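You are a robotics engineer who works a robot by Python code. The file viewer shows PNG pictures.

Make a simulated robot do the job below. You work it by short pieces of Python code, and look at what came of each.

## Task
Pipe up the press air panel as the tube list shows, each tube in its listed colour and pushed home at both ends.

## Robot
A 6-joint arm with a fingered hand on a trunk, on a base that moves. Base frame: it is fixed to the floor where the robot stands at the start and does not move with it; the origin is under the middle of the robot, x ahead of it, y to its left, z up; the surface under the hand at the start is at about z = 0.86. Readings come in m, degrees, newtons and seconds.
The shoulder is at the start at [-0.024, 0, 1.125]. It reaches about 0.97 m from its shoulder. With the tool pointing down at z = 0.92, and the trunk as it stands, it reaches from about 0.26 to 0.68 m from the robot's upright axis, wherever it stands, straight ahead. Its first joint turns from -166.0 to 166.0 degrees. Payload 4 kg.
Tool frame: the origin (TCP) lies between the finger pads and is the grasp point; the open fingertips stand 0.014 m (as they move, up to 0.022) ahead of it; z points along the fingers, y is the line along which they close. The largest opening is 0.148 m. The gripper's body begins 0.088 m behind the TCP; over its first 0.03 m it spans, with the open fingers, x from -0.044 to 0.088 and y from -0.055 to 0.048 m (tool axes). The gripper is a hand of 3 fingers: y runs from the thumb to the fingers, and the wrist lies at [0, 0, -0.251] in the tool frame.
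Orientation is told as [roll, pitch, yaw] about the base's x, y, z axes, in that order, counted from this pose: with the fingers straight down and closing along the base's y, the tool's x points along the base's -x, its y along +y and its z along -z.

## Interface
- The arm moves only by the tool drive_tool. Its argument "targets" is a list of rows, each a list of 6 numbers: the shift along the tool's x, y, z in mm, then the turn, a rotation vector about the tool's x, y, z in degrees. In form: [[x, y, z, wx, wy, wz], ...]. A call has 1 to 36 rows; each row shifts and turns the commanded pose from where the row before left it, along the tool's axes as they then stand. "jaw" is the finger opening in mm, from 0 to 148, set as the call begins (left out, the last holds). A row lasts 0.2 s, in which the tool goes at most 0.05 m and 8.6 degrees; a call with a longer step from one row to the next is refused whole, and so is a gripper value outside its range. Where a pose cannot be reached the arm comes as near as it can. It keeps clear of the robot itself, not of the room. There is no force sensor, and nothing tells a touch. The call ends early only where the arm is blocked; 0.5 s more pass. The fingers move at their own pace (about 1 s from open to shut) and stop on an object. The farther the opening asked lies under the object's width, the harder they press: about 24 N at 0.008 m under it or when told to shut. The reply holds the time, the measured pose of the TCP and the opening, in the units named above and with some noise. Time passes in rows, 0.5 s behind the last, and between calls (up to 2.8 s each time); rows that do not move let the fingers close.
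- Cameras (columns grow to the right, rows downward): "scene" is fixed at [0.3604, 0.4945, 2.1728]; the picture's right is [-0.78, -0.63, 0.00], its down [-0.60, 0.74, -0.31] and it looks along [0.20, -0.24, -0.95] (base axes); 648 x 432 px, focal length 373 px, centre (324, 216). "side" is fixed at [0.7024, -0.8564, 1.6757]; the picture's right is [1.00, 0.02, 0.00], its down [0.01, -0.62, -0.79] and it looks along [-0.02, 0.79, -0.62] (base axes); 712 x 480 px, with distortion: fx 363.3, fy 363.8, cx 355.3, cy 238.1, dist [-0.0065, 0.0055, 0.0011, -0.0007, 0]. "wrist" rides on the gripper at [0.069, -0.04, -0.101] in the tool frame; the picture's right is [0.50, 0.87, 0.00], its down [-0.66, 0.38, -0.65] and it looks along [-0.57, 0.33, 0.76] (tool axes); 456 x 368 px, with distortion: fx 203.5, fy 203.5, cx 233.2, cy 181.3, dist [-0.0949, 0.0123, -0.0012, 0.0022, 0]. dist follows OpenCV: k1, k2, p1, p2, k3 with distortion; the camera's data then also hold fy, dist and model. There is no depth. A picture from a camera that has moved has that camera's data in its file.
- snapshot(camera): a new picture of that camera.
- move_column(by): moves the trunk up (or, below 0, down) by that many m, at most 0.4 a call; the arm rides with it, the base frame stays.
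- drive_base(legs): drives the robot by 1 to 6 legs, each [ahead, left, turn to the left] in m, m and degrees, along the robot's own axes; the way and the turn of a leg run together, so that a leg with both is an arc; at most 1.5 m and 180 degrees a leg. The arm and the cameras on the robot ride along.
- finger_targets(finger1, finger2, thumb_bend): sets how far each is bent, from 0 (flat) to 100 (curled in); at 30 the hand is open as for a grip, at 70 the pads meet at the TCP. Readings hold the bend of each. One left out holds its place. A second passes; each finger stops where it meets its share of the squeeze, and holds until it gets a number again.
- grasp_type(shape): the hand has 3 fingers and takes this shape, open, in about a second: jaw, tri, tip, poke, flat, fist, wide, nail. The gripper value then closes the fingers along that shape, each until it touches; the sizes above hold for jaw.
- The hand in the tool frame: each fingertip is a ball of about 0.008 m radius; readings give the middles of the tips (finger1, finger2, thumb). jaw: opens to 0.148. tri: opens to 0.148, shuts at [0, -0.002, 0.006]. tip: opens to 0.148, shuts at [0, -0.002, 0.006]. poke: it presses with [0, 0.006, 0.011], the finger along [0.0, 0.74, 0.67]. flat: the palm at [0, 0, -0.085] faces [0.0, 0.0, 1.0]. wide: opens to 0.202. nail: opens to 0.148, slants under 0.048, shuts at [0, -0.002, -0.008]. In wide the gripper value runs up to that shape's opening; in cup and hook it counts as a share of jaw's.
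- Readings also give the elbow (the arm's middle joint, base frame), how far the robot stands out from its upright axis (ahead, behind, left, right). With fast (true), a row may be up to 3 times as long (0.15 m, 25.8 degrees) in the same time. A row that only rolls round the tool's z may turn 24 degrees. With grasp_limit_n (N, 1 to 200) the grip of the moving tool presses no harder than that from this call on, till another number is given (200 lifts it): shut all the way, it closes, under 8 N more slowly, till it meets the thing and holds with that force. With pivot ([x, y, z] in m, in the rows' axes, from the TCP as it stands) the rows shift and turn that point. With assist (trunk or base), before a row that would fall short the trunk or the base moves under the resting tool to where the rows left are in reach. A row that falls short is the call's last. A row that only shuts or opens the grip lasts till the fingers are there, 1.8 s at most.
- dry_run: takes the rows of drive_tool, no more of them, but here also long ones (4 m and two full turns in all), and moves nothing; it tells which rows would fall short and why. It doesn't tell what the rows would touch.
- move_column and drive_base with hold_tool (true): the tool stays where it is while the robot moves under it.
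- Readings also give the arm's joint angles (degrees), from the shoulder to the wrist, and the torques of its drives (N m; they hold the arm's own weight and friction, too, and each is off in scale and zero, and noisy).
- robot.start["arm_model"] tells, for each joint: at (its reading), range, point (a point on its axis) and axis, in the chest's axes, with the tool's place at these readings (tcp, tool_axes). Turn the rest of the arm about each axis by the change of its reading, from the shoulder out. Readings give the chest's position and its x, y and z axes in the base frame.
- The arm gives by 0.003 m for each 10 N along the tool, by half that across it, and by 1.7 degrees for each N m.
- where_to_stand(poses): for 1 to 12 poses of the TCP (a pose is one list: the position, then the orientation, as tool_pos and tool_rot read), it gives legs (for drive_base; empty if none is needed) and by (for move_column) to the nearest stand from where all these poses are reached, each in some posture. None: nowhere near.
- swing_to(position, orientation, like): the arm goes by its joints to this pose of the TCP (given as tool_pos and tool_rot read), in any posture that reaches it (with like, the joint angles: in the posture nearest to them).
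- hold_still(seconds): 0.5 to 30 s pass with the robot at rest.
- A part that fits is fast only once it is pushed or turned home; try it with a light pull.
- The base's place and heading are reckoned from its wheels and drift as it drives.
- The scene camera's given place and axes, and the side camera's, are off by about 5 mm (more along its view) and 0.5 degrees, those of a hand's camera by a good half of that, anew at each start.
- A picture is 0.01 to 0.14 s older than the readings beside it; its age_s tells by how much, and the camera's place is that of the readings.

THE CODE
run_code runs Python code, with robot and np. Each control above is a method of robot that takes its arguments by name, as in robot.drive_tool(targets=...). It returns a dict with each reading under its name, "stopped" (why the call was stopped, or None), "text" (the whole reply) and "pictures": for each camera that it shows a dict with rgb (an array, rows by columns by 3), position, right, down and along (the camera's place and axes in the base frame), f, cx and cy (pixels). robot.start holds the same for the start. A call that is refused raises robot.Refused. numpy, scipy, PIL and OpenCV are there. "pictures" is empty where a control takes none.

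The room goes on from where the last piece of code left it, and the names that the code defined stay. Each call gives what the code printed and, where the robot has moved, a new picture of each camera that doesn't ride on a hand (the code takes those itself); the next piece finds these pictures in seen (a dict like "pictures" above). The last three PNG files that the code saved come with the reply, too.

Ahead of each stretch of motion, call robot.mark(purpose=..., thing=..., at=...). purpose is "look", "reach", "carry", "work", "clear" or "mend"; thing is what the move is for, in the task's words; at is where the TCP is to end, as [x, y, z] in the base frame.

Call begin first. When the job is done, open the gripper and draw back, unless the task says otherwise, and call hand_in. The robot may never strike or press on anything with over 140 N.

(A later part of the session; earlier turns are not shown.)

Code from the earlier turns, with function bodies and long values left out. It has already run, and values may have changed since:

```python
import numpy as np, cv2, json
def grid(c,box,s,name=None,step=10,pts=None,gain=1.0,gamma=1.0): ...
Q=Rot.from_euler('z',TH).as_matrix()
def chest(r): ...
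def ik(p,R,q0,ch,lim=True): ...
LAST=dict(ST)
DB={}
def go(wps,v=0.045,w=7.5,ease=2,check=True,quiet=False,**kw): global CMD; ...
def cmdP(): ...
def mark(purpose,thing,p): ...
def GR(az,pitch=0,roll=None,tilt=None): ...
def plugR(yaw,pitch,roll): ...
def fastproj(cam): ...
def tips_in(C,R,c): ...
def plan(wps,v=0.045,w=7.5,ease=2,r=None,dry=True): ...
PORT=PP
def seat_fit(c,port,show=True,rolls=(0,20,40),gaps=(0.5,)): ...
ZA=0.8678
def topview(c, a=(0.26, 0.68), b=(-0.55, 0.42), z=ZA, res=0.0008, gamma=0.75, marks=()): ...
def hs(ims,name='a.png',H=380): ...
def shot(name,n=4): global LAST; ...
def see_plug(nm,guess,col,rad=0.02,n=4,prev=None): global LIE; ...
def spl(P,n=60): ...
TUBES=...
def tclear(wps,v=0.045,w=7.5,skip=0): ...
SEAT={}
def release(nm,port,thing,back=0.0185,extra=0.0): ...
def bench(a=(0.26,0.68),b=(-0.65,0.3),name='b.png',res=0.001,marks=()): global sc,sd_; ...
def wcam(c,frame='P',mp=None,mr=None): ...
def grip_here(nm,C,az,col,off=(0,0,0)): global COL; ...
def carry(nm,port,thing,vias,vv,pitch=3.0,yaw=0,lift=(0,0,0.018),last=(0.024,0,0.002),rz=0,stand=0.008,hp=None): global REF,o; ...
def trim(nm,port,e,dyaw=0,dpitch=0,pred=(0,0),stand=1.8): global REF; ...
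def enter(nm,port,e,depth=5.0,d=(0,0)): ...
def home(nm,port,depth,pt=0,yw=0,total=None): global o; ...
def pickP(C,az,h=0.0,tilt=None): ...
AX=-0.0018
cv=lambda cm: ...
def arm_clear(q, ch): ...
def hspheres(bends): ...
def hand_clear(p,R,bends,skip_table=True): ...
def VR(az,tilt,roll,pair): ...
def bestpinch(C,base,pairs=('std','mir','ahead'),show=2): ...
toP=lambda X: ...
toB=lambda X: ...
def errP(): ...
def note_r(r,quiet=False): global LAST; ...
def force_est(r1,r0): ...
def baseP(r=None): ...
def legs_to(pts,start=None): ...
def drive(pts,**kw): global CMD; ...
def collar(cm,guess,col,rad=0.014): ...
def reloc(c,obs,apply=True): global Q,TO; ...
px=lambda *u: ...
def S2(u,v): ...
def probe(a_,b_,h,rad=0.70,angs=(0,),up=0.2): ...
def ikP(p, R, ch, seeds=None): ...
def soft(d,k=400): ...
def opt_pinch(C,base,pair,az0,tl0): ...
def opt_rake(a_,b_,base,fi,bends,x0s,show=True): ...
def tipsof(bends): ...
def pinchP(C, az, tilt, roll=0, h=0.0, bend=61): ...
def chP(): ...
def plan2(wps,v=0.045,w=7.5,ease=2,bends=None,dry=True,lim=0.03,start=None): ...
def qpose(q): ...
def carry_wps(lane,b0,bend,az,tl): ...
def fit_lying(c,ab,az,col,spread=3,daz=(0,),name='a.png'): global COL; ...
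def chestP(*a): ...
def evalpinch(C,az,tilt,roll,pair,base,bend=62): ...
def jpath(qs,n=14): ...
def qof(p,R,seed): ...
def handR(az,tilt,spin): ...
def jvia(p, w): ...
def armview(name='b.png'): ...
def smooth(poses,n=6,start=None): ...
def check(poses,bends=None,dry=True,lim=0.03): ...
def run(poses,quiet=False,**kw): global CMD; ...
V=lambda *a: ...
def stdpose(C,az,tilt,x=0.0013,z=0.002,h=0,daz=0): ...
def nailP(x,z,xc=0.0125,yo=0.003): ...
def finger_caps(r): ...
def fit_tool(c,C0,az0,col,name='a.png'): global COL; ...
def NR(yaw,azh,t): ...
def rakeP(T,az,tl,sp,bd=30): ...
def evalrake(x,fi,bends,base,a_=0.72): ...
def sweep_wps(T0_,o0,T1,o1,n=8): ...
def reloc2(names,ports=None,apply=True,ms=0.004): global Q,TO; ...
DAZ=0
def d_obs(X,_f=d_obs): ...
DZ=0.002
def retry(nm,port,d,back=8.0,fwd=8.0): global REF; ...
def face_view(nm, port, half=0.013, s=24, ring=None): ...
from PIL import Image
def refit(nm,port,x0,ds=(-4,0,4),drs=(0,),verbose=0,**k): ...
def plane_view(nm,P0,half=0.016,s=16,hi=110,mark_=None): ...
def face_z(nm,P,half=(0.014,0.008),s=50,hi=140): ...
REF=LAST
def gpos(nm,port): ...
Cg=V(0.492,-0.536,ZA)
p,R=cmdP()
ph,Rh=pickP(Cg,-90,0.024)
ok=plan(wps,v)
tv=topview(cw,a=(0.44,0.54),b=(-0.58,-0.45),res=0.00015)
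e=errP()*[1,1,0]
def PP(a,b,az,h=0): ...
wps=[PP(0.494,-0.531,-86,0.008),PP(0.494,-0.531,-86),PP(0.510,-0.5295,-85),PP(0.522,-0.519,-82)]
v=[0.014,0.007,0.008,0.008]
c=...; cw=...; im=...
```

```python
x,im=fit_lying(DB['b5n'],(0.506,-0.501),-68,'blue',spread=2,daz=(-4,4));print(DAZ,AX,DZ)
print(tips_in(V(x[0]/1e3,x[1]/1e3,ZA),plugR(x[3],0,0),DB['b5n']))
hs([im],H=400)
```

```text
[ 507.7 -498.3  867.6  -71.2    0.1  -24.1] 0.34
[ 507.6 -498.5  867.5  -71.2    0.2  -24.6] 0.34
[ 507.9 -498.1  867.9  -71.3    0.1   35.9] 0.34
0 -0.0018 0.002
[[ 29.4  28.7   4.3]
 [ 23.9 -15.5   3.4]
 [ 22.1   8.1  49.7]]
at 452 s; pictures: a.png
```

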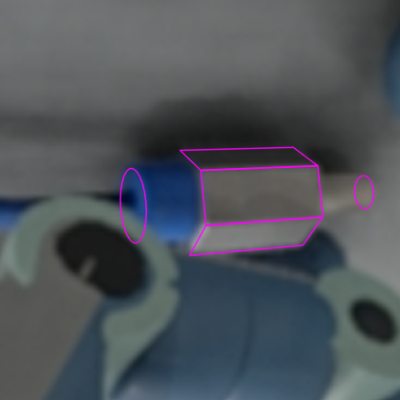

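```python
LIE=x;C=V(x[0]/1e3,x[1]/1e3,ZA);az=x[3];dr=V(np.cos(np.radians(az)),np.sin(np.radians(az)),0);lf=V(-dr[1],dr[0],0)
e=errP()*[1,1,0]*0.5
q1=C+dr*0.019+lf*0.0025;q2=C+lf*0.0012
wps=[PP(q1[0],q1[1],az-3),PP(q2[0],q2[1],az)];v=[0.006,0.007]
if plan(wps,v):
    go(wps,v,w=4,ease=1)
    c=shot('b5o',8);x,im=fit_lying(c,C[:2],az,'blue',spread=2);LIE=x;C=V(x[0]/1e3,x[1]/1e3,ZA);az=x[3]
    print(tips_in(C,plugR(az,0,0),c),errP());hs([im,c['rgb']],H=400)
```

```text
n 7 maxerr 0.0 qmin [ 27.  44.   0.  96. -60.  18.  96.] qmax [ 27.  47.   0. 104. -48.  25. 100.] dq [0. 1. 0. 2. 3. 2. 2.]
clear mm: {'finger-table': (3, 0)}
t 453.2 stop None P [ 0.5059 -0.4862  0.8708] err [ 1.7  0.  -0.8] q [26.4, 44.4, 0.0, 104.1, -59.5, 17.9, 100.3]
[ 506.7 -498.4  867.6  -71.5    0.1  -15.7] 0.38
[ 506.6 -498.5  867.5  -71.4    0.4   44.6] 0.38
[ 506.7 -498.5  867.5  -71.2    0.3   44.7] 0.38
[[  0.3  25.    3.9]
 [  3.1 -19.4   3.2]
 [ -3.1   3.6  49.4]] [ 0.0014  0.0001 -0.0006]
at 454 s; pictures: scene, side, a.png
```

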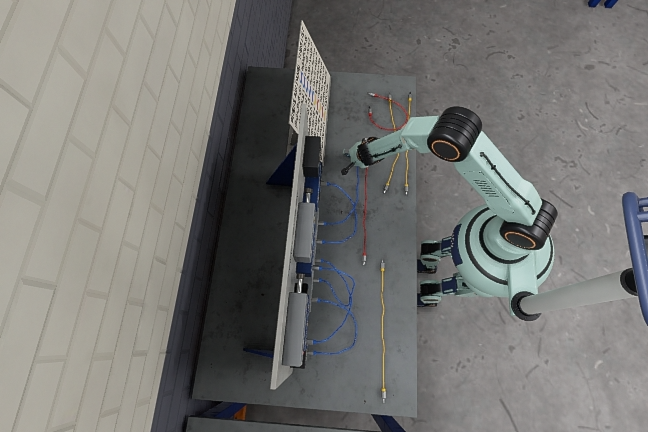

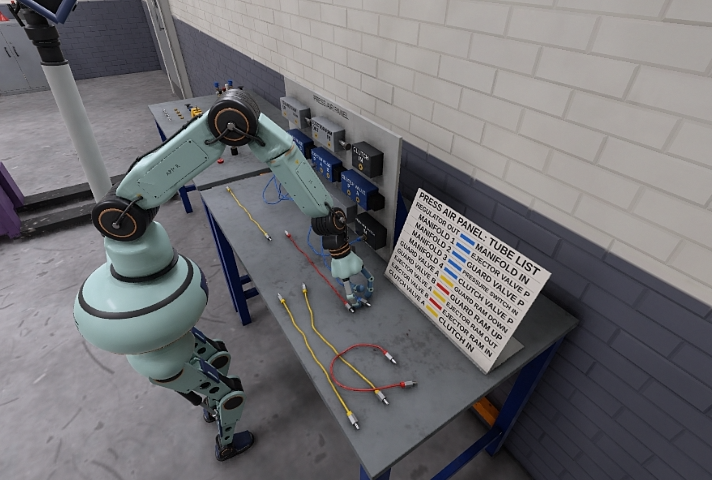

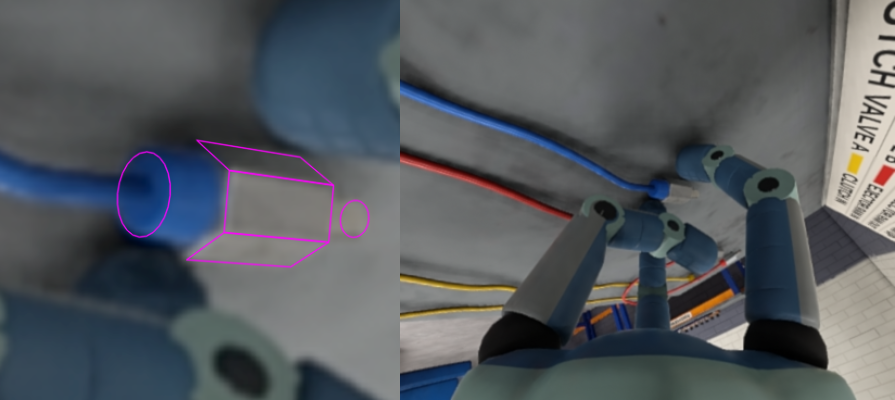

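```python
print(grip_here('b5q',C,az,'blue'))
```

```text
trim mm [-2.9 -0.5  0. ] deg 0.3
b5q lie [ 507.7 -497.8  867.5  -70.8   -0.4  -13.8] cost 0.46 tips [[0.6, 21.7, 3.8], [2.8, -22.7, 3.1]] err [ 1.9  0.5 -0.7]
pinch [[10.0, 2.6, 0.0], [-10.8, 2.1, -0.4]] [71.0, 71.0, 100.0] dz -2.1
  0.317 [  5.6  -0.2  -2.9   3.6   7.5 -16.5]
  0.322 [  5.1  -0.3  -3.2   1.1   4.  -15.8]
  0.325 [  4.7  -0.6  -3.6  -1.4   0.4 -16.1]
pinch at [-4.9  0.   4.5] [  5.2  -0.4  -3.2   1.1   3.9 -16.1]
True
at 455 s; pictures: scene, side, a.png
```

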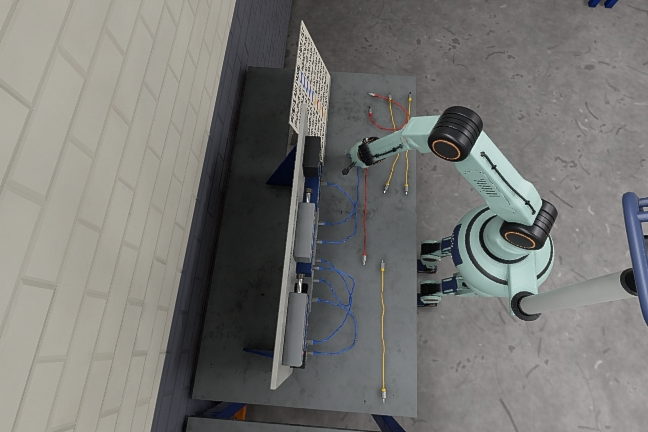

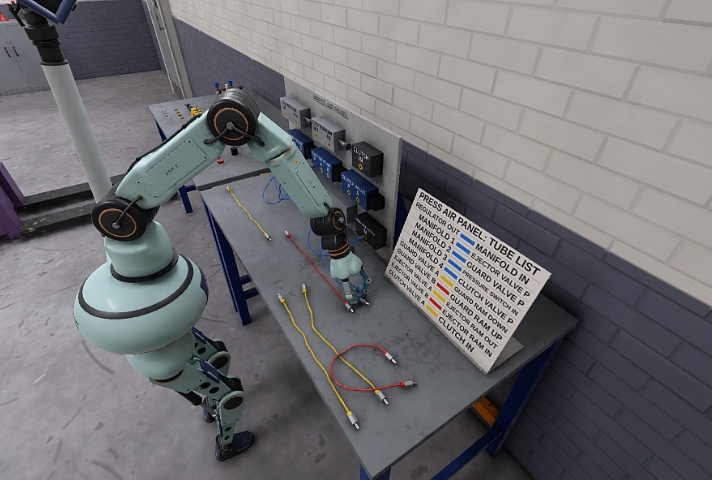

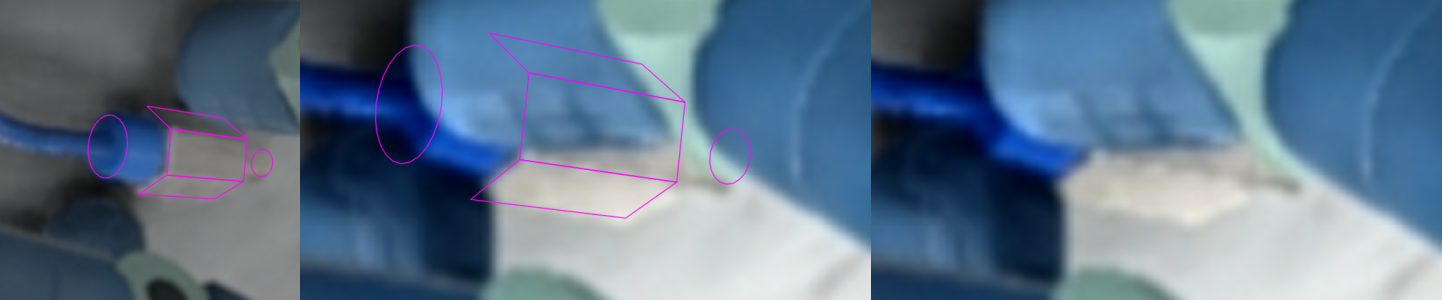

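```python
res=carry('cpa','CV_P','blue tube 5 to CLUTCH VALVE P',[(V(0.495,-0.43,0.945),GR(-55)),(V(0.515,-0.32,1.025),GR(-22))],[0.035,0.042],pitch=5,stand=0.009)
```

```text
tubes {} of 15
n 15 maxerr 0.0 qmin [  9.  16.   0. 105. -59.  10. -17.] qmax [ 27.  44.   0. 122.   9.  31. 100.] dq [ 2.  5.  0.  5. 15.  5. 20.]
clear mm: {'finger-table': (7, 0), 'finger-mid': (27, 14)}
t 458.8 stop None P [ 0.5845 -0.2382  1.0646] err [ 0.2 -0.7 -1.2] q [9.3, 19.7, 0.0, 105.8, 8.3, 30.7, -16.0]
  0.480 [ 6.6 -0.2 -3.5 -0.3  7.7 -8. ]
  0.503 [ 7.  -0.5 -3.6 -2.5  5.7 -9.4]
  0.507 [ 6.8 -0.3 -3.6 -1.1  7.3 -8.5]
  0.517 [ 6.9 -0.3 -3.6 -0.7  7.4 -7.6]
cpa 0.48 [ 6.6 -0.2 -3.5 -0.3  7.7 -8. ] sp 2.2 pinch [-6.  -0.3  5.2] ring [ 3.5 -0.6] 21/54 | tip-ring [-4.7 -2.5  0.7] u -1.3 v 2.3 yaw -0.5 pitch 2.7 | tips [[10.0, 2.6, 0.0], [-10.8, 2.1, -0.4]] err [ 0.7  0.6 -1. ]
cpa M4 [1.1 0.5] vis 1.01 cost 0.50 con 25 dist 0.238
cpa PS [-0.5 -0.6] vis 0.32 cost 0.23 con 29 dist 0.290
at 459 s; pictures: scene, side, a.png
```

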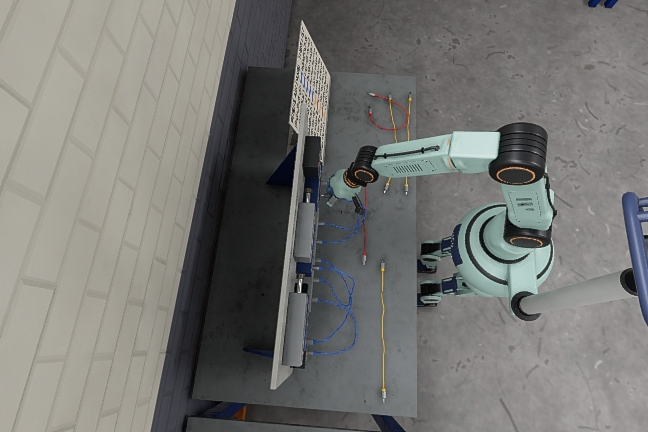

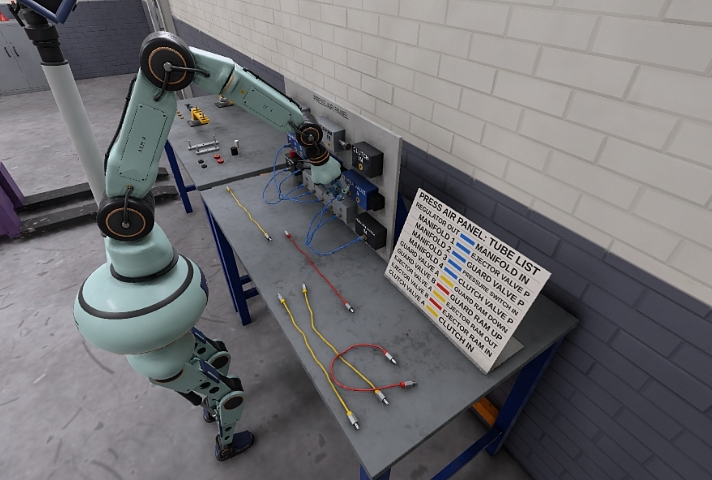

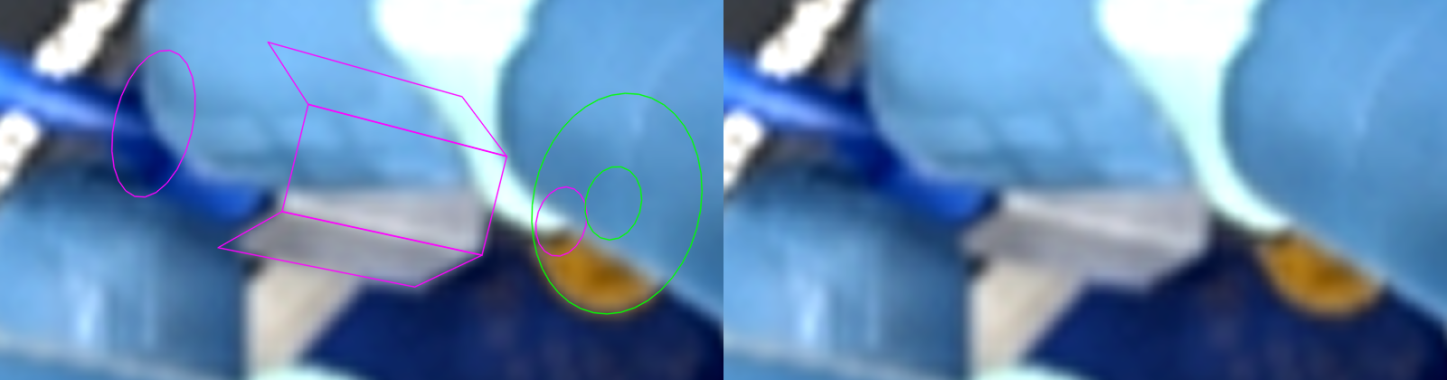

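```python
PORT['CV_P']=PORT['CV_P']+[0,0.003,-0.0004]
mark('work','blue tube 5 into CLUTCH VALVE P',cmdP()[0]+[0.02,0,0])
e,yw,pt,i1=trim('cpb','CV_P',res[0],0,-1,pred=(0.0,0.3),stand=3.0)
Pr=gpos('cpb','CV_P');J,I=face_z('cpb',Pr,hi=200);Image.fromarray(J[::2,::2]).save('a.png');Image.fromarray(i1).save('b.png')
```

```text
cpb 0.45 [ 6.4 -0.1 -3.4 -0.4  7.8 -8.5] sp 0.7 pinch [-5.9 -0.3  5.1] ring [ 0.6 -0.3] 71/47 | tip-ring [-1.5 -0.4 -0.1] u -0.3 v 0.2 yaw -0.2 pitch 2.0 | tips [[10.0, 2.6, 0.0], [-10.8, 2.1, -0.4]] err [ 0.4  0.4 -0.4]
  G-ring [-41.6  -0.5   3.7] u 2.2 v 3.0 TCP [ 588.4  -234.81 1064.48]
at 460 s; pictures: scene, side, a.png, b.png
```

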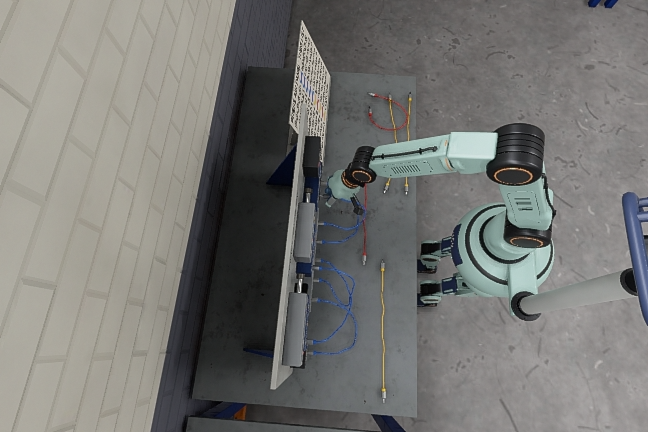

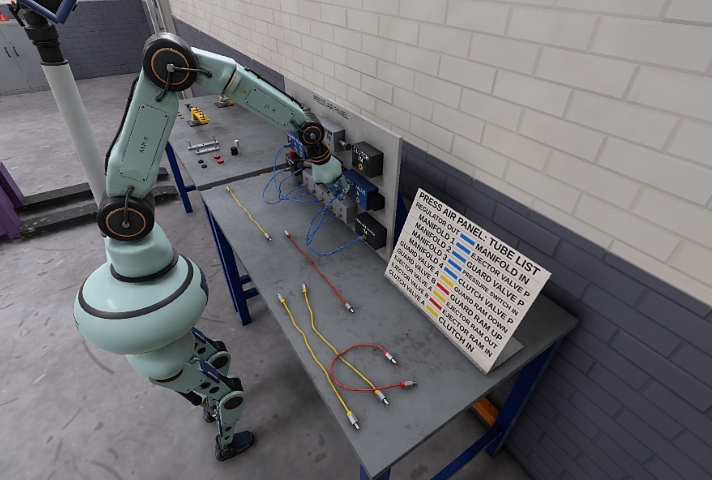

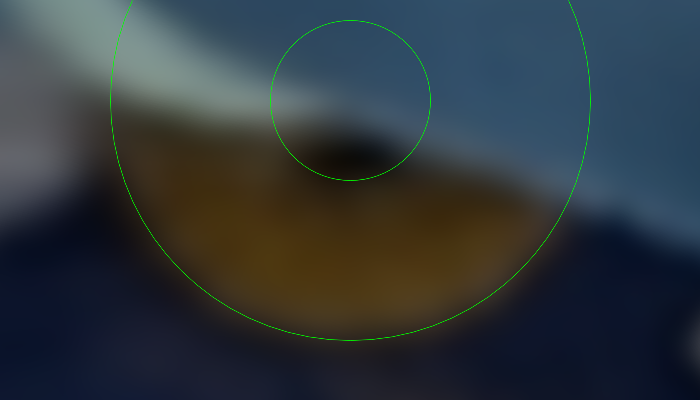

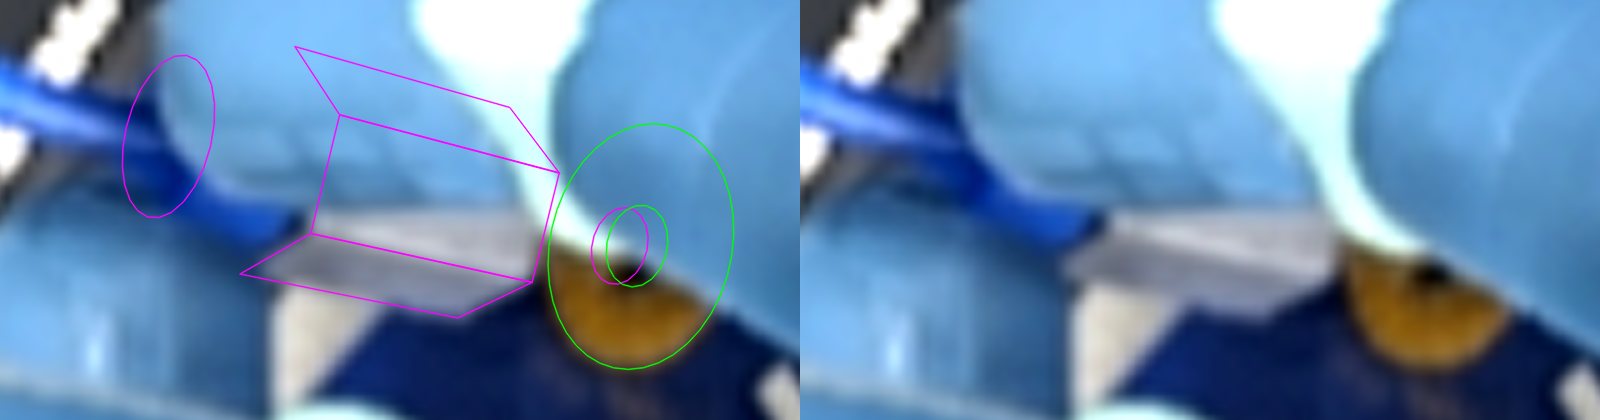

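```python
e,yw,pt,i1=enter('cpc','CV_P',e,depth=4.0);Pr=gpos('cpc','CV_P');hs([i1],H=380)
```

```text
F [2.7 0.2 0.9]
cpc 0.42 [ 6.5 -0.6 -3.7 -0.6  8.7 -9.5] sp 1.0 pinch [-7.2 -0.6  5. ] ring [-0.2  0.3] 88/39 | tip-ring [ 3.8 -0.2 -0.1] u -0.2 v 0.0 yaw -0.5 pitch 2.8 | tips [[9.6, 0.7, -0.1], [-11.9, 0.9, -0.1]] err [-0.8  0.5 -0.1]
  G-ring [-37.6  -0.5   2.9] u 1.7 v 2.3 TCP [ 593.75 -234.79 1064.83]
at 461 s; pictures: scene, side, a.png
```

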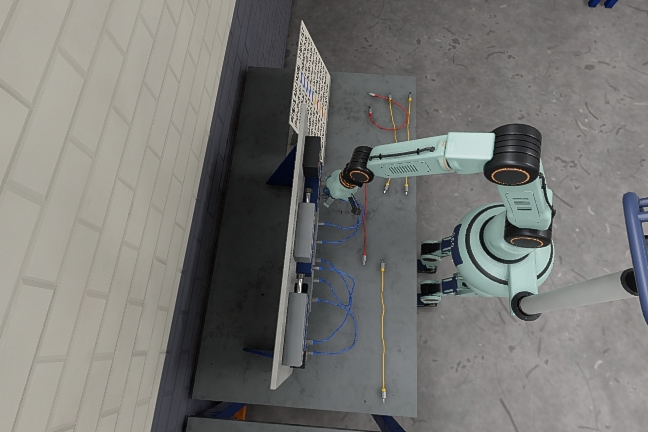

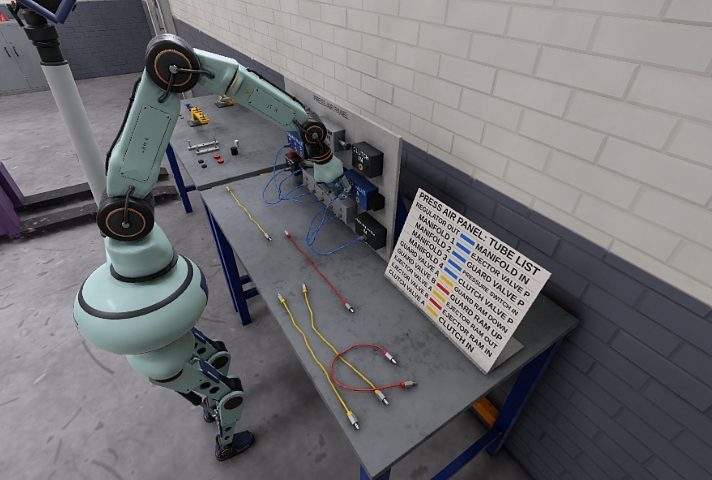

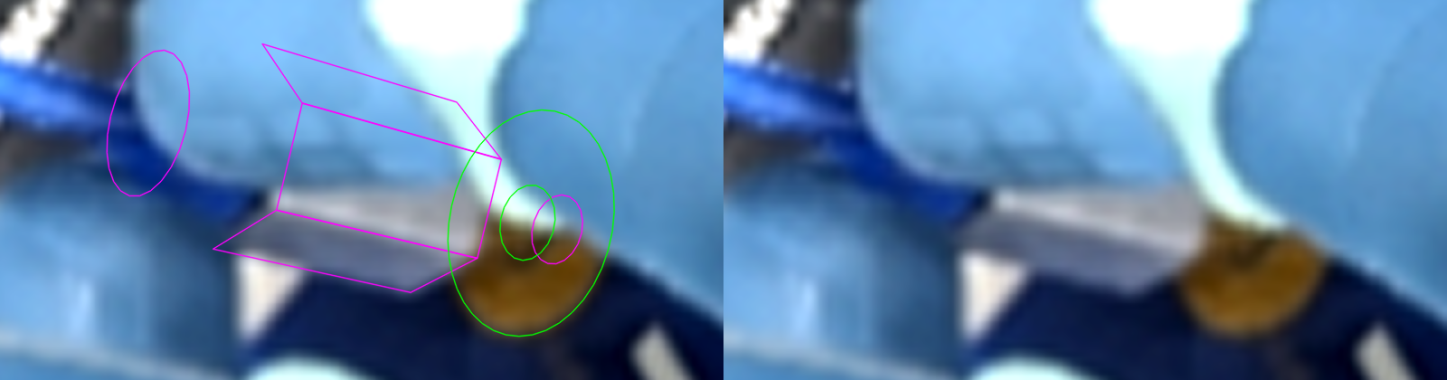

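```python
d=home('cpd','CV_P',e[0],pt=2,total=(26.5-e[0])*1e-3);print(d)
F=force_est(LAST,REF)
if d>12.8 and F[0]>11: print(release('cpe','CV_P','blue tube 5 at CLUTCH VALVE P',back=0.019))
```

```text
F [13.9 -0.  -1.2] lean 1.0
cpd fit 0.39 [-1.4  0.1 -4.1 -0.8  5.3 -9.3] pinch [-6.1 -0.6  4.4] ring [-0.7  0.7] | tip-port [13.1 -0.3  0.3] yaw -0.6 pitch 0.2 tips [[10.0, -4.6, -3.4], [-10.8, -5.9, -1.5]] err [-6.3 -0.   0.2]
13.098221324051806
F [-4.7 -1.   0.1]
cpe fit 0.42 [  8.7   0.1  -2.9  -1.3   4.3 -11.1] pinch [-7.  -0.5  4.8] ring [-0.6 -1. ] | tip-port [12.5 -0.2 -0.8] yaw -0.9 pitch -0.5 tips [[9.9, 3.9, -0.5], [-10.4, 3.7, 0.3]] err [ 2.   0.2 -1.2]
CV_P seat: cost 0.35 gap 1.4 mm ring [-0.8 -0.1] roll,yaw,pitch [-8.8 -0.5  0.2]
True
at 465 s; pictures: scene, side, a.png
```

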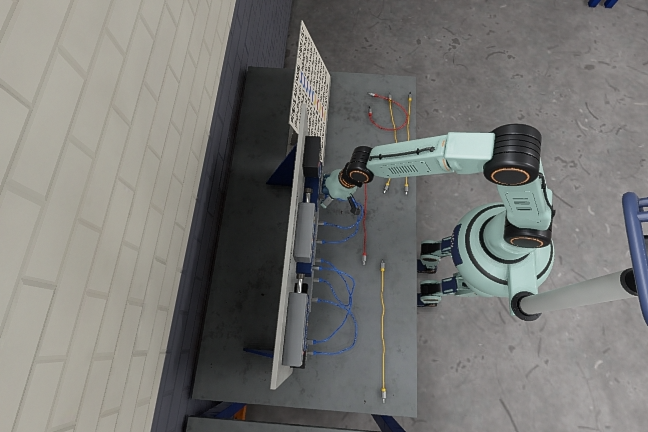

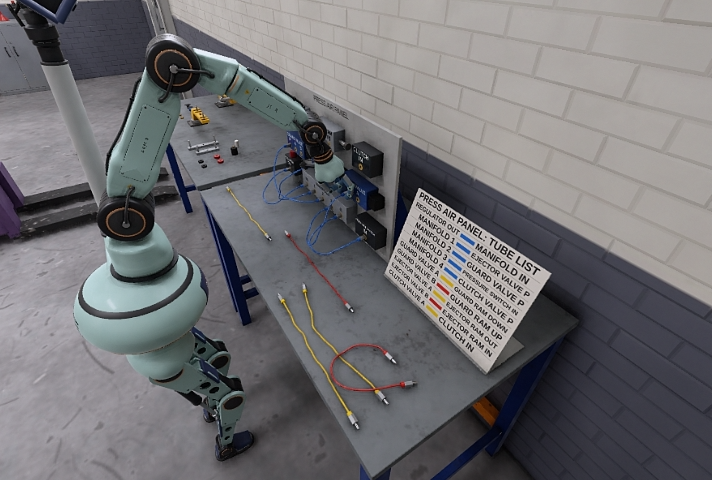

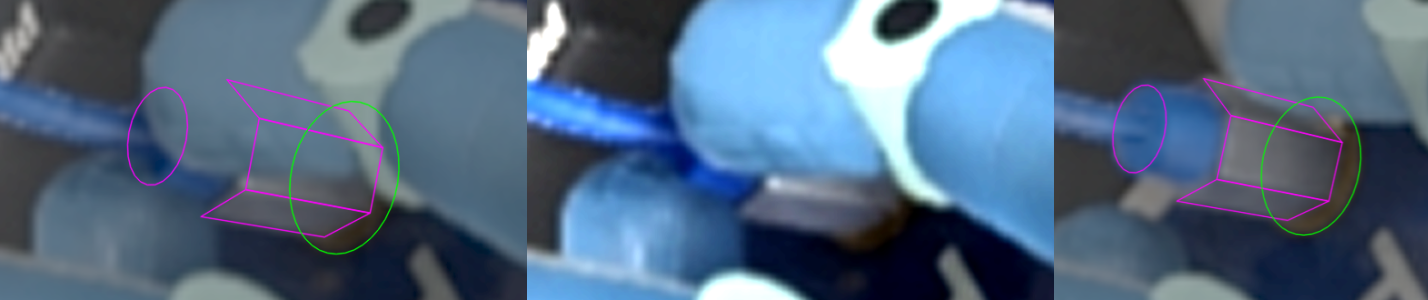

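```python
c=shot('cpes2',20);x,im=seat_fit(c,'CV_P',rolls=(-10,),gaps=(0,1.5))
def seat_view(nm,port,x=None,s=14):
    # side-on rectified view about the plug's axis
    cw=wcam(DB[nm]);x=SEAT[port] if x is None else x;Pc=PORT[port]+[0,x[0]*1e-3,x[1]*1e-3]
    d=cw['position']-Pc;w=np.cross([1,0,0],d);w/=np.linalg.norm(w)
    A,Bq=np.meshgrid(np.arange(-36,14,1/s)*1e-3,np.arange(-13,13,1/s)*1e-3)
    X=Pc+A.reshape(-1,1)*V(1,0,0)+Bq.reshape(-1,1)*w*np.sign(w[2]);uv=fastproj(cw)(X).astype(np.float32)
    I=cv2.remap(cw['rgb'].astype(np.float32),uv[:,0].reshape(A.shape),uv[:,1].reshape(A.shape),cv2.INTER_LANCZOS4)
    I=np.ascontiguousarray(np.clip(255*(np.clip(I,0,255)/np.percentile(I,97))**0.7,0,255).astype(np.uint8))
    for k in range(-35,14,5):cv2.line(I,((k+36)*s,0),((k+36)*s,12),(0,255,0),1)
    cv2.putText(I,port+' %.1f'%x[2],(5,35),0,0.7,(255,255,0),2);return I
ims=[seat_view('cpes2','CV_P',x),seat_view('m4ls','M4'),seat_view('b1Ds','EV_P'),seat_view('b2os','GV_P'),seat_view('b3ns','PS'),seat_view('b1js','M1')]
Image.fromarray(np.vstack([np.hstack(ims[i:i+2]) for i in(0,2,4)])).save('a.png')
```

```text
CV_P seat: cost 0.35 gap 1.4 mm ring [-0.8 -0.1] roll,yaw,pitch [-9.5 -0.7 -0.1]
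at 465 s; pictures: a.png
```

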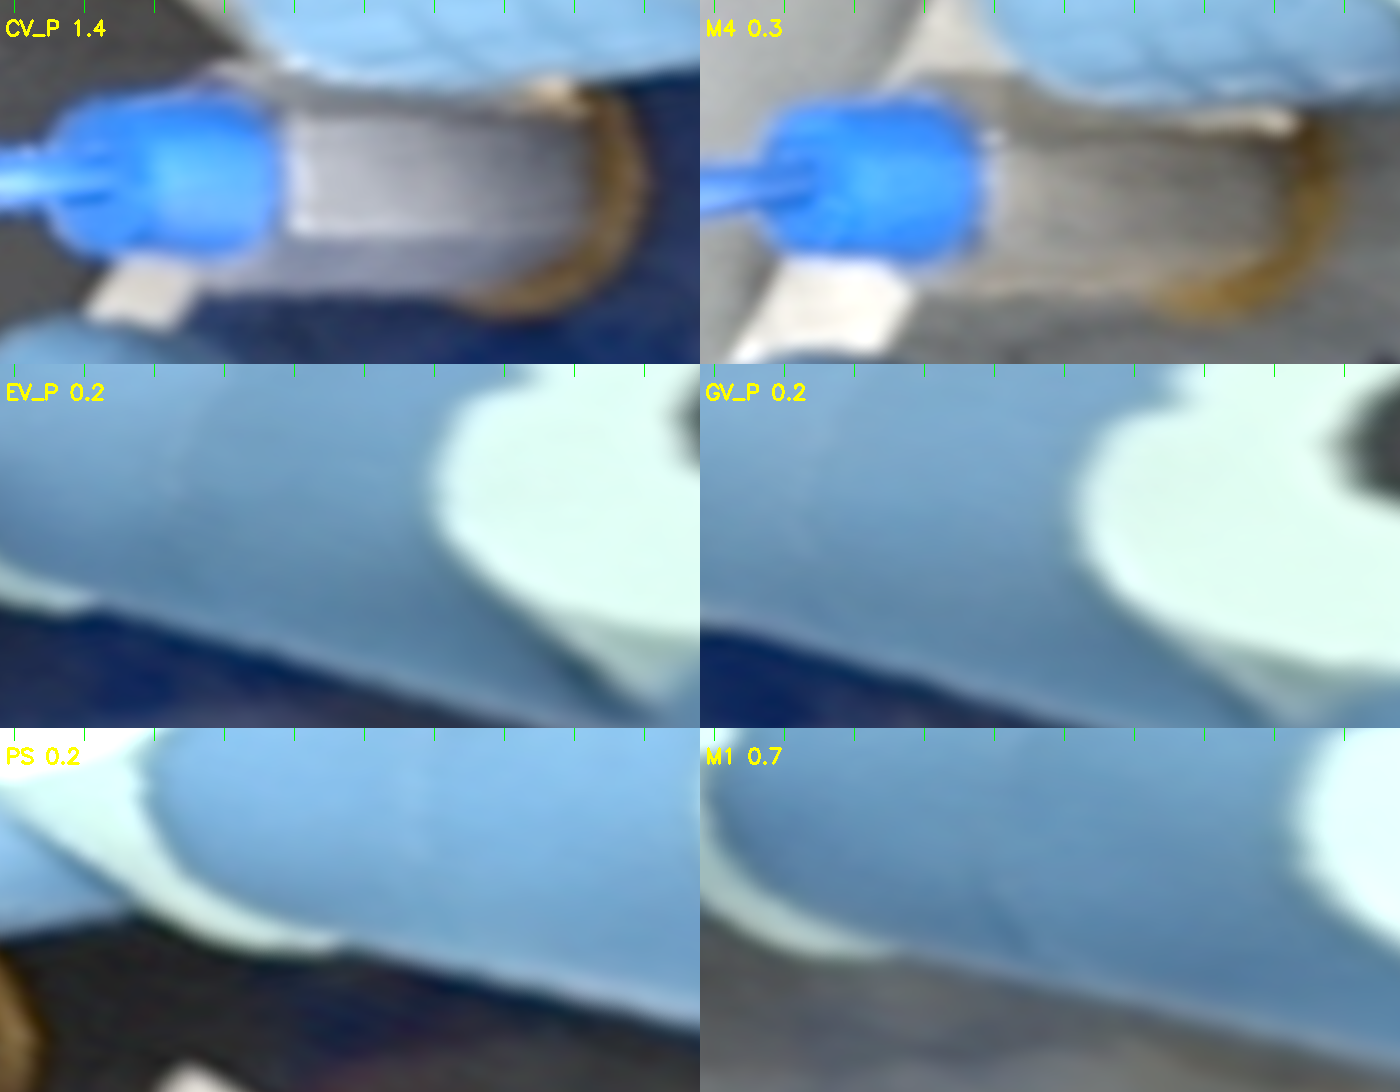

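```python
xs={'CV_P':np.array([-0.8,-0.1,1.4]),'M4':np.array([-0.05,-0.6,0.3])}
ims=[seat_view(n,p_,xs[p_]) for n,p_ in(('cpd','CV_P'),('m4k','M4'),('cpe','CV_P'),('m4l','M4'),('cpes2','CV_P'),('m4ls','M4'))]
Image.fromarray(np.vstack([np.hstack(ims[i:i+2]) for i in(0,2,4)])).save('a.png')
```

```text
at 465 s; pictures: a.png
```

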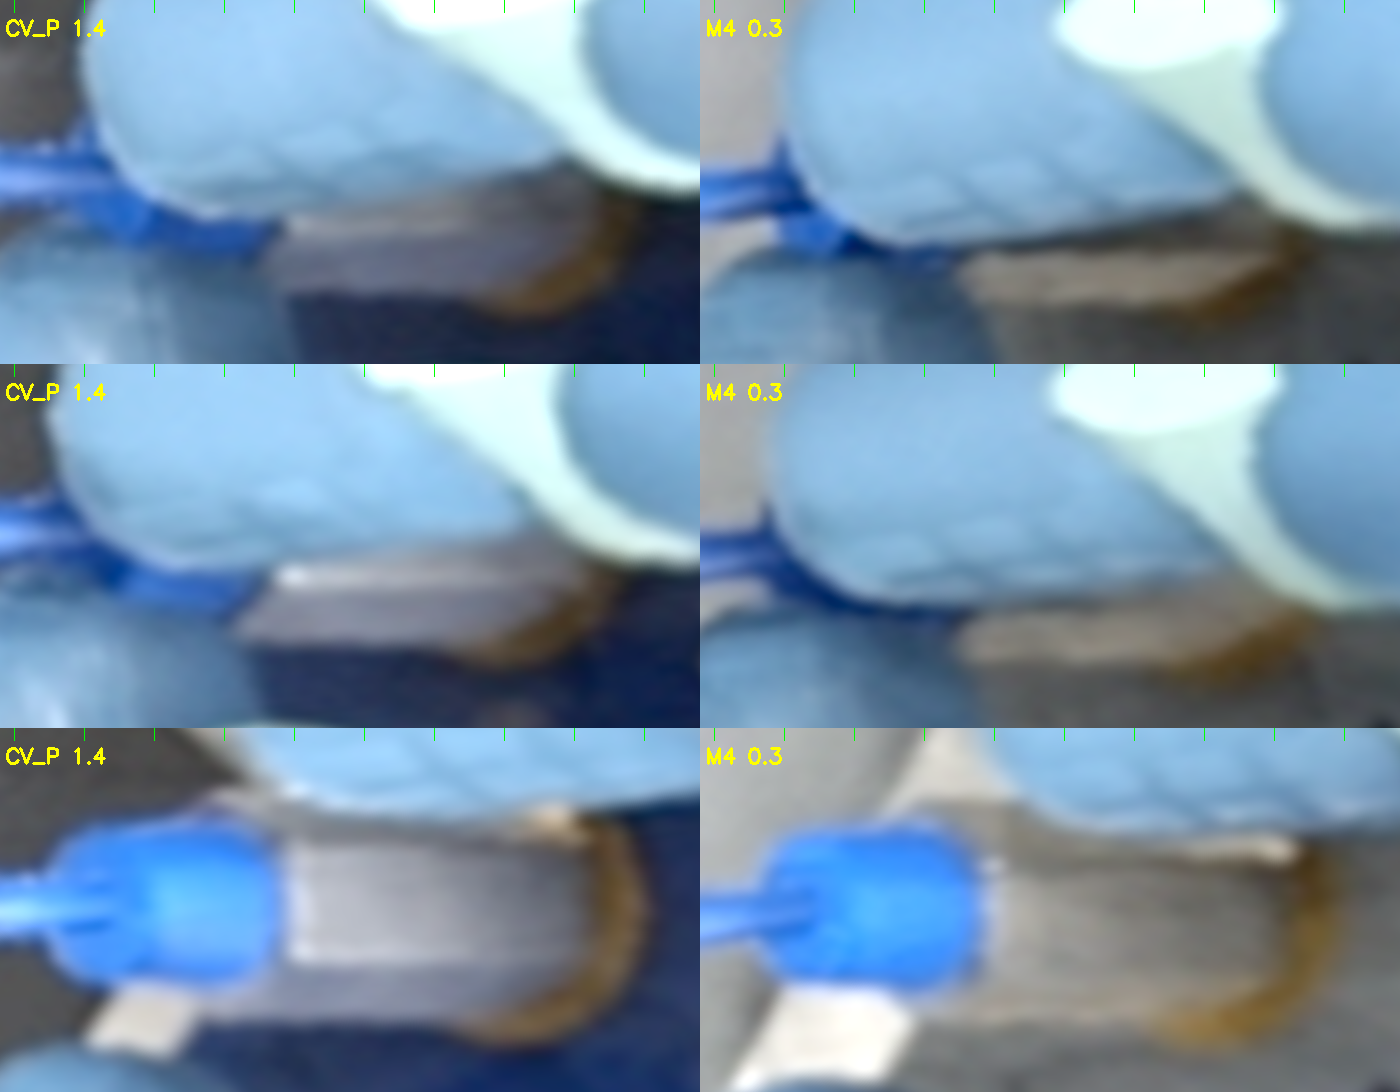

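```python
ims=[]
for n in ('cpes2','b1Ds','b2os','m4ls','b3ns','b3gs'):
    I=grid(DB[n],(212,150,292,198),9,None,0).astype(np.float32);I=np.ascontiguousarray(np.clip(255*(I/np.percentile(I,95))**0.7,0,255).astype(np.uint8));cv2.putText(I,n,(5,25),0,0.7,(255,255,0),2);ims.append(I)
Image.fromarray(np.vstack([np.hstack(ims[i:i+2]) for i in(0,2,4)])).save('a.png')
```

```text
at 465 s; pictures: a.png
```

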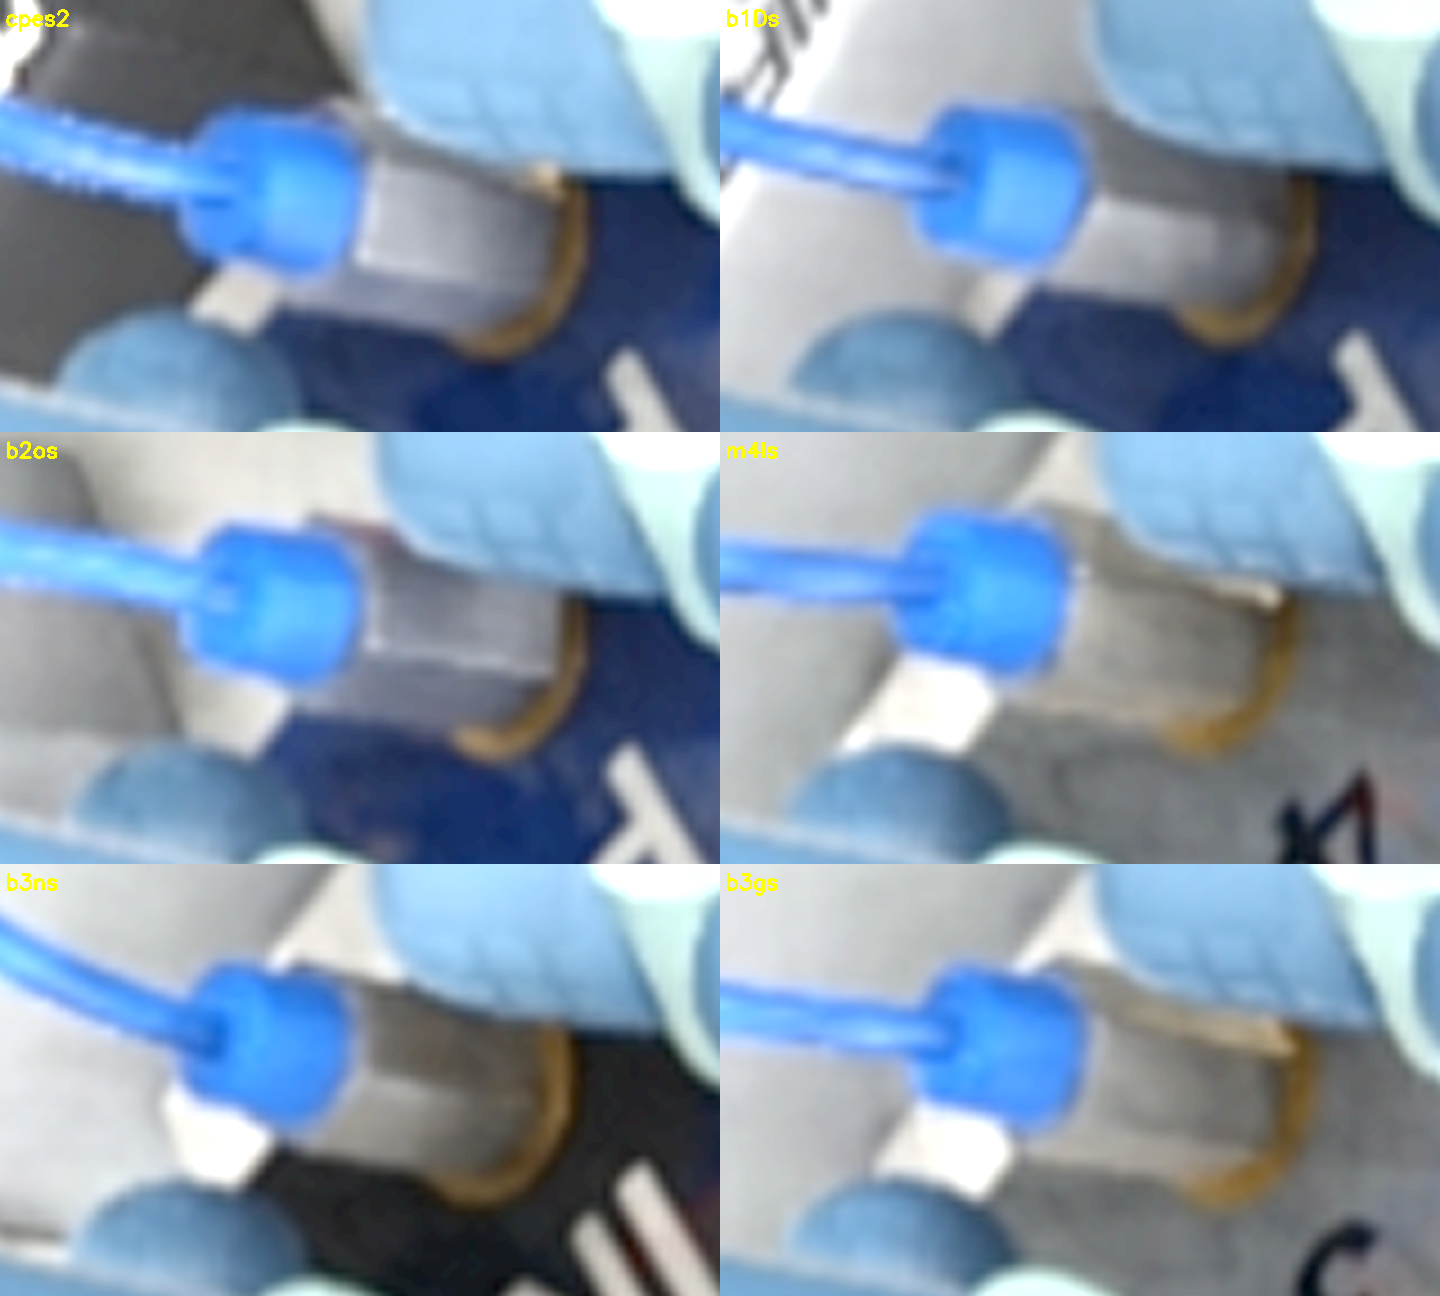

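```python
print(robot.start['arm_model']['range'])
def reach(p,R,ch=None,q0=None):
    # walk there from the present pose in the model
    p0,R0=cmdP();q=np.array(LAST['joint angles']);ch=ch or chest(LAST)
    az0=np.degrees(np.arctan2(*(R0@GR(0).T)[1::-1,0]));az1=np.degrees(np.arctan2(*(R@GR(0).T)[1::-1,0]))
    for t in np.linspace(0,1,14)[1:]:
        Rr=GR(az0+(az1-az0)*t) if t<1 else R
        q,e=ik(toB(p0+(p-p0)*t),Q@Rr,q,ch)
    return np.round(q),round(e,4)
for nm,(a,b,az) in {'Y2L':(0.379,0.338,90),'Y2R':(0.393,-0.049,-90),'Y2R120':(0.41,-0.03,-120),'Y2R135':(0.42,-0.02,-135),'Y2L2':(0.40,0.25,100),'R2':(0.463,-0.684,-85)}.items():
    print(nm,reach(*pickP(V(a,b,ZA),az)))
for k in ['GV_A','GV_B','GR_DN','GR_UP','ER_OUT','ER_IN','CL_IN','CV_A']:
    print(k,reach(PORT[k]+[-0.025,0,0.003],GR(0,-5)))
```

```text
[[-164.0, 164.0], [-84.0, 118.0], [0.0, 0.0], [2.0, 147.0], [-164.0, 164.0], [-115.0, 115.0], [-172.0, 172.0]]
Y2L (array([-47.,  47.,   0., 101.,  52.,  18., -92.]), np.float64(0.0))
Y2R (array([-32.,  39.,   0., 119., -39.,  39., 157.]), np.float64(0.0))
Y2R120 (array([-28.,  44.,   0., 105., -20.,  51., 163.]), np.float64(0.0))
Y2R135 (array([-25.,  47.,   0.,  99., -12.,  55., 169.]), np.float64(0.0))
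Y2L2 (array([ -37.,   44.,    0.,  107.,   55.,   24., -114.]), np.float64(0.0))
R2 (array([ 43.,  54.,   0.,  82., -33.,  25.,  70.]), np.float64(0.0))
GV_A (array([-34.,  35.,   0.,  80., -19.,  45.,  44.]), np.float64(0.0))
GV_B (array([-30.,  31.,   0.,  87., -18.,  42.,  40.]), np.float64(0.0))
GR_DN (array([-32.,  27.,   0.,  73., -14.,  59.,  36.]), np.float64(0.0))
GR_UP (array([-40.,  38.,   0.,  55., -16.,  69.,  43.]), np.float64(0.0))
ER_OUT (array([-16.,  17.,   0.,  88.,  -8.,  51.,  19.]), np.float64(0.0))
ER_IN (array([-6., 15.,  0., 92., -3., 49.,  6.]), np.float64(0.0))
CL_IN (array([ 16.,  18.,   0.,  87.,   9.,  52., -21.]), np.float64(0.0))
CV_A (array([ 14.,  24.,   0.,  99.,  11.,  34., -23.]), np.float64(0.0))
at 465 s; pictures: none, as the robot has not moved
```

```python
for k,T in TUBES.items():print(k,T.shape,np.round(T[::max(1,len(T)//8)],3).tolist())
bench(a=(0.26,0.68),b=(-0.4,0.42),res=0.0007)
```

```text
t1 (60, 3) [[0.604, 0.079, 0.942], [0.563, 0.08, 0.931], [0.524, 0.089, 0.912], [0.493, 0.112, 0.894], [0.479, 0.152, 0.885], [0.484, 0.196, 0.888], [0.508, 0.226, 0.903], [0.546, 0.237, 0.923], [0.587, 0.238, 0.939]]
t2 (60, 3) [[0.604, 0.014, 0.942], [0.565, 0.018, 0.932], [0.525, 0.055, 0.923], [0.492, 0.08, 0.929], [0.475, 0.06, 0.959], [0.48, 0.026, 0.996], [0.505, 0.007, 1.026], [0.542, -0.002, 1.049], [0.585, -0.003, 1.061]]
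t3 (60, 3) [[0.604, -0.051, 0.942], [0.554, -0.039, 0.939], [0.518, -0.007, 0.945], [0.494, 0.037, 0.956], [0.483, 0.085, 0.971], [0.484, 0.132, 0.99], [0.502, 0.17, 1.016], [0.536, 0.196, 1.043], [0.582, 0.207, 1.061]]
t4 (60, 3) [[0.604, -0.116, 0.942], [0.561, -0.117, 0.93], [0.522, -0.134, 0.91], [0.497, -0.167, 0.893], [0.488, -0.211, 0.885], [0.492, -0.257, 0.888], [0.51, -0.295, 0.902], [0.544, -0.319, 0.922], [0.585, -0.33, 0.938]]
at 465 s; pictures: b.png
```

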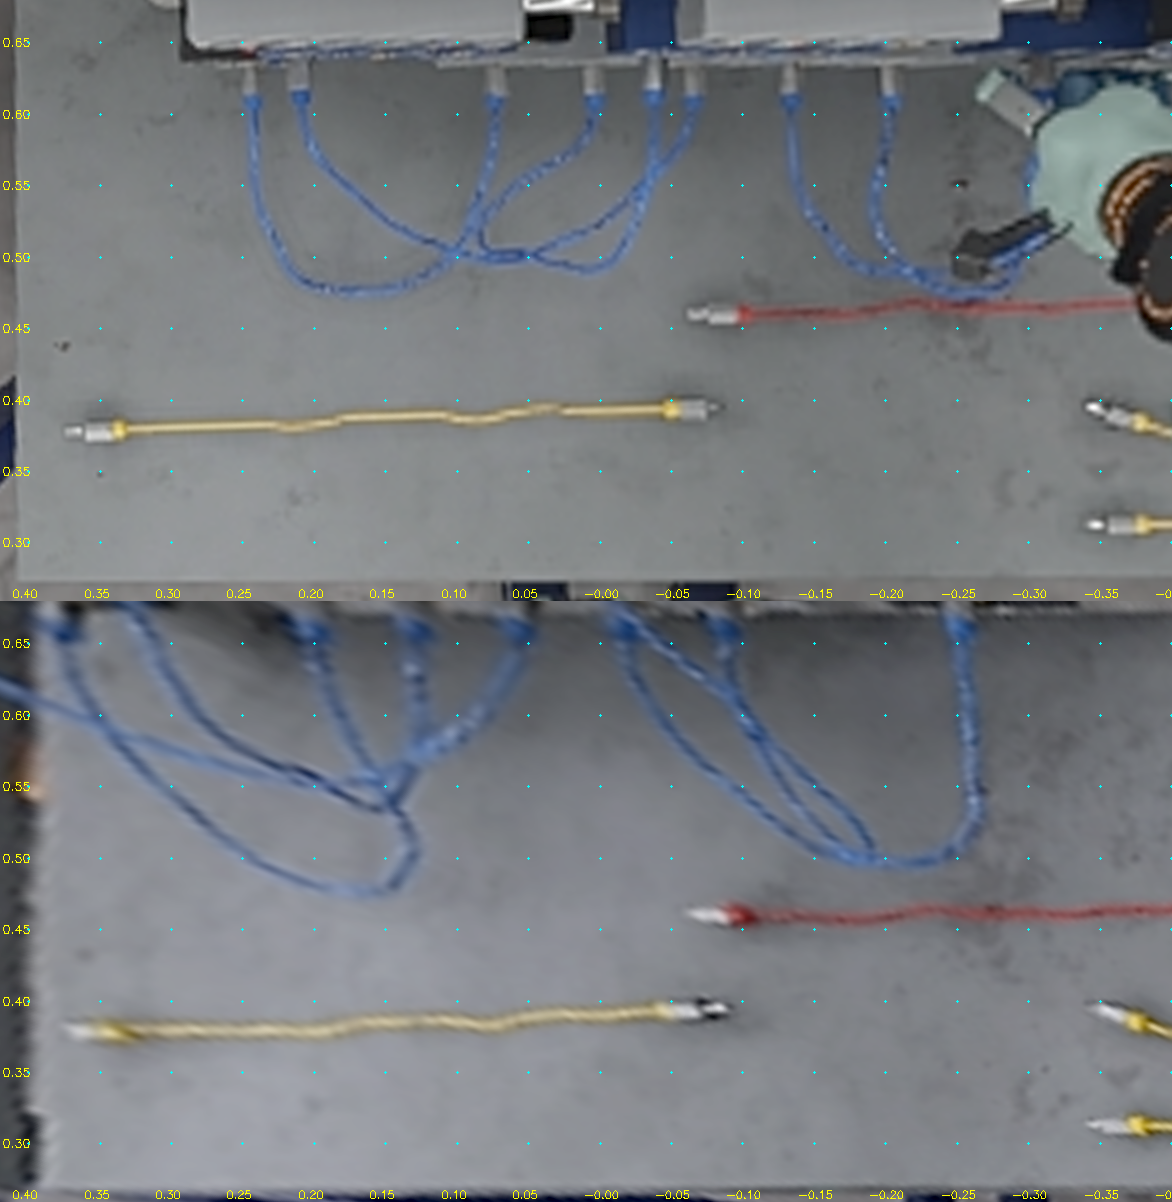

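```python
TUBES['t5']=spl([[0.604,-0.181,0.942],[0.56,-0.178,0.932],[0.515,-0.178,0.922],[0.48,-0.195,0.935],[0.466,-0.215,0.97],[0.485,-0.23,1.01],[0.525,-0.235,1.042],[0.565,-0.235,1.058],[0.604,-0.235,1.062]])
Cg=V(0.393,-0.056,ZA);p,R=cmdP();ph,Rh=pickP(Cg,-90,0.022)
vias=[(V(0.49,-0.20,1.095),GR(-18)),(V(0.405,-0.11,1.02),GR(-60))]
wps=[(p+[-0.016,0,0.024],R)]+vias+[(ph+[0,0,0.02],Rh),(ph,Rh)];v=[0.018,0.045,0.045,0.045,0.022]
tclear(wps,v,skip=2);print(plan(wps,v));tclear([(pickP(Cg,-90))],skip=12)
```

```text
tubes {'t5': (22, 2, 'finger'), 't2': (-16, 16, 'cam'), 't3': (5, 16, 'cam')} of 17
n 17 maxerr 0.0 qmin [-32.   3.   0. 103. -47.  24. -15.] qmax [  9.  36.   0. 133.   7.  42. 154.] dq [ 5.  6.  0.  8. 13.  5. 23.]
clear mm: {'finger-mid': (14, 0), 'hand-top': (24, 0), 'finger-table': (25, 16)}
True
tubes {'t2': (-11, 12, 'cam'), 't3': (0, 13, 'cam')} of 15
at 465 s; pictures: scene, side
```

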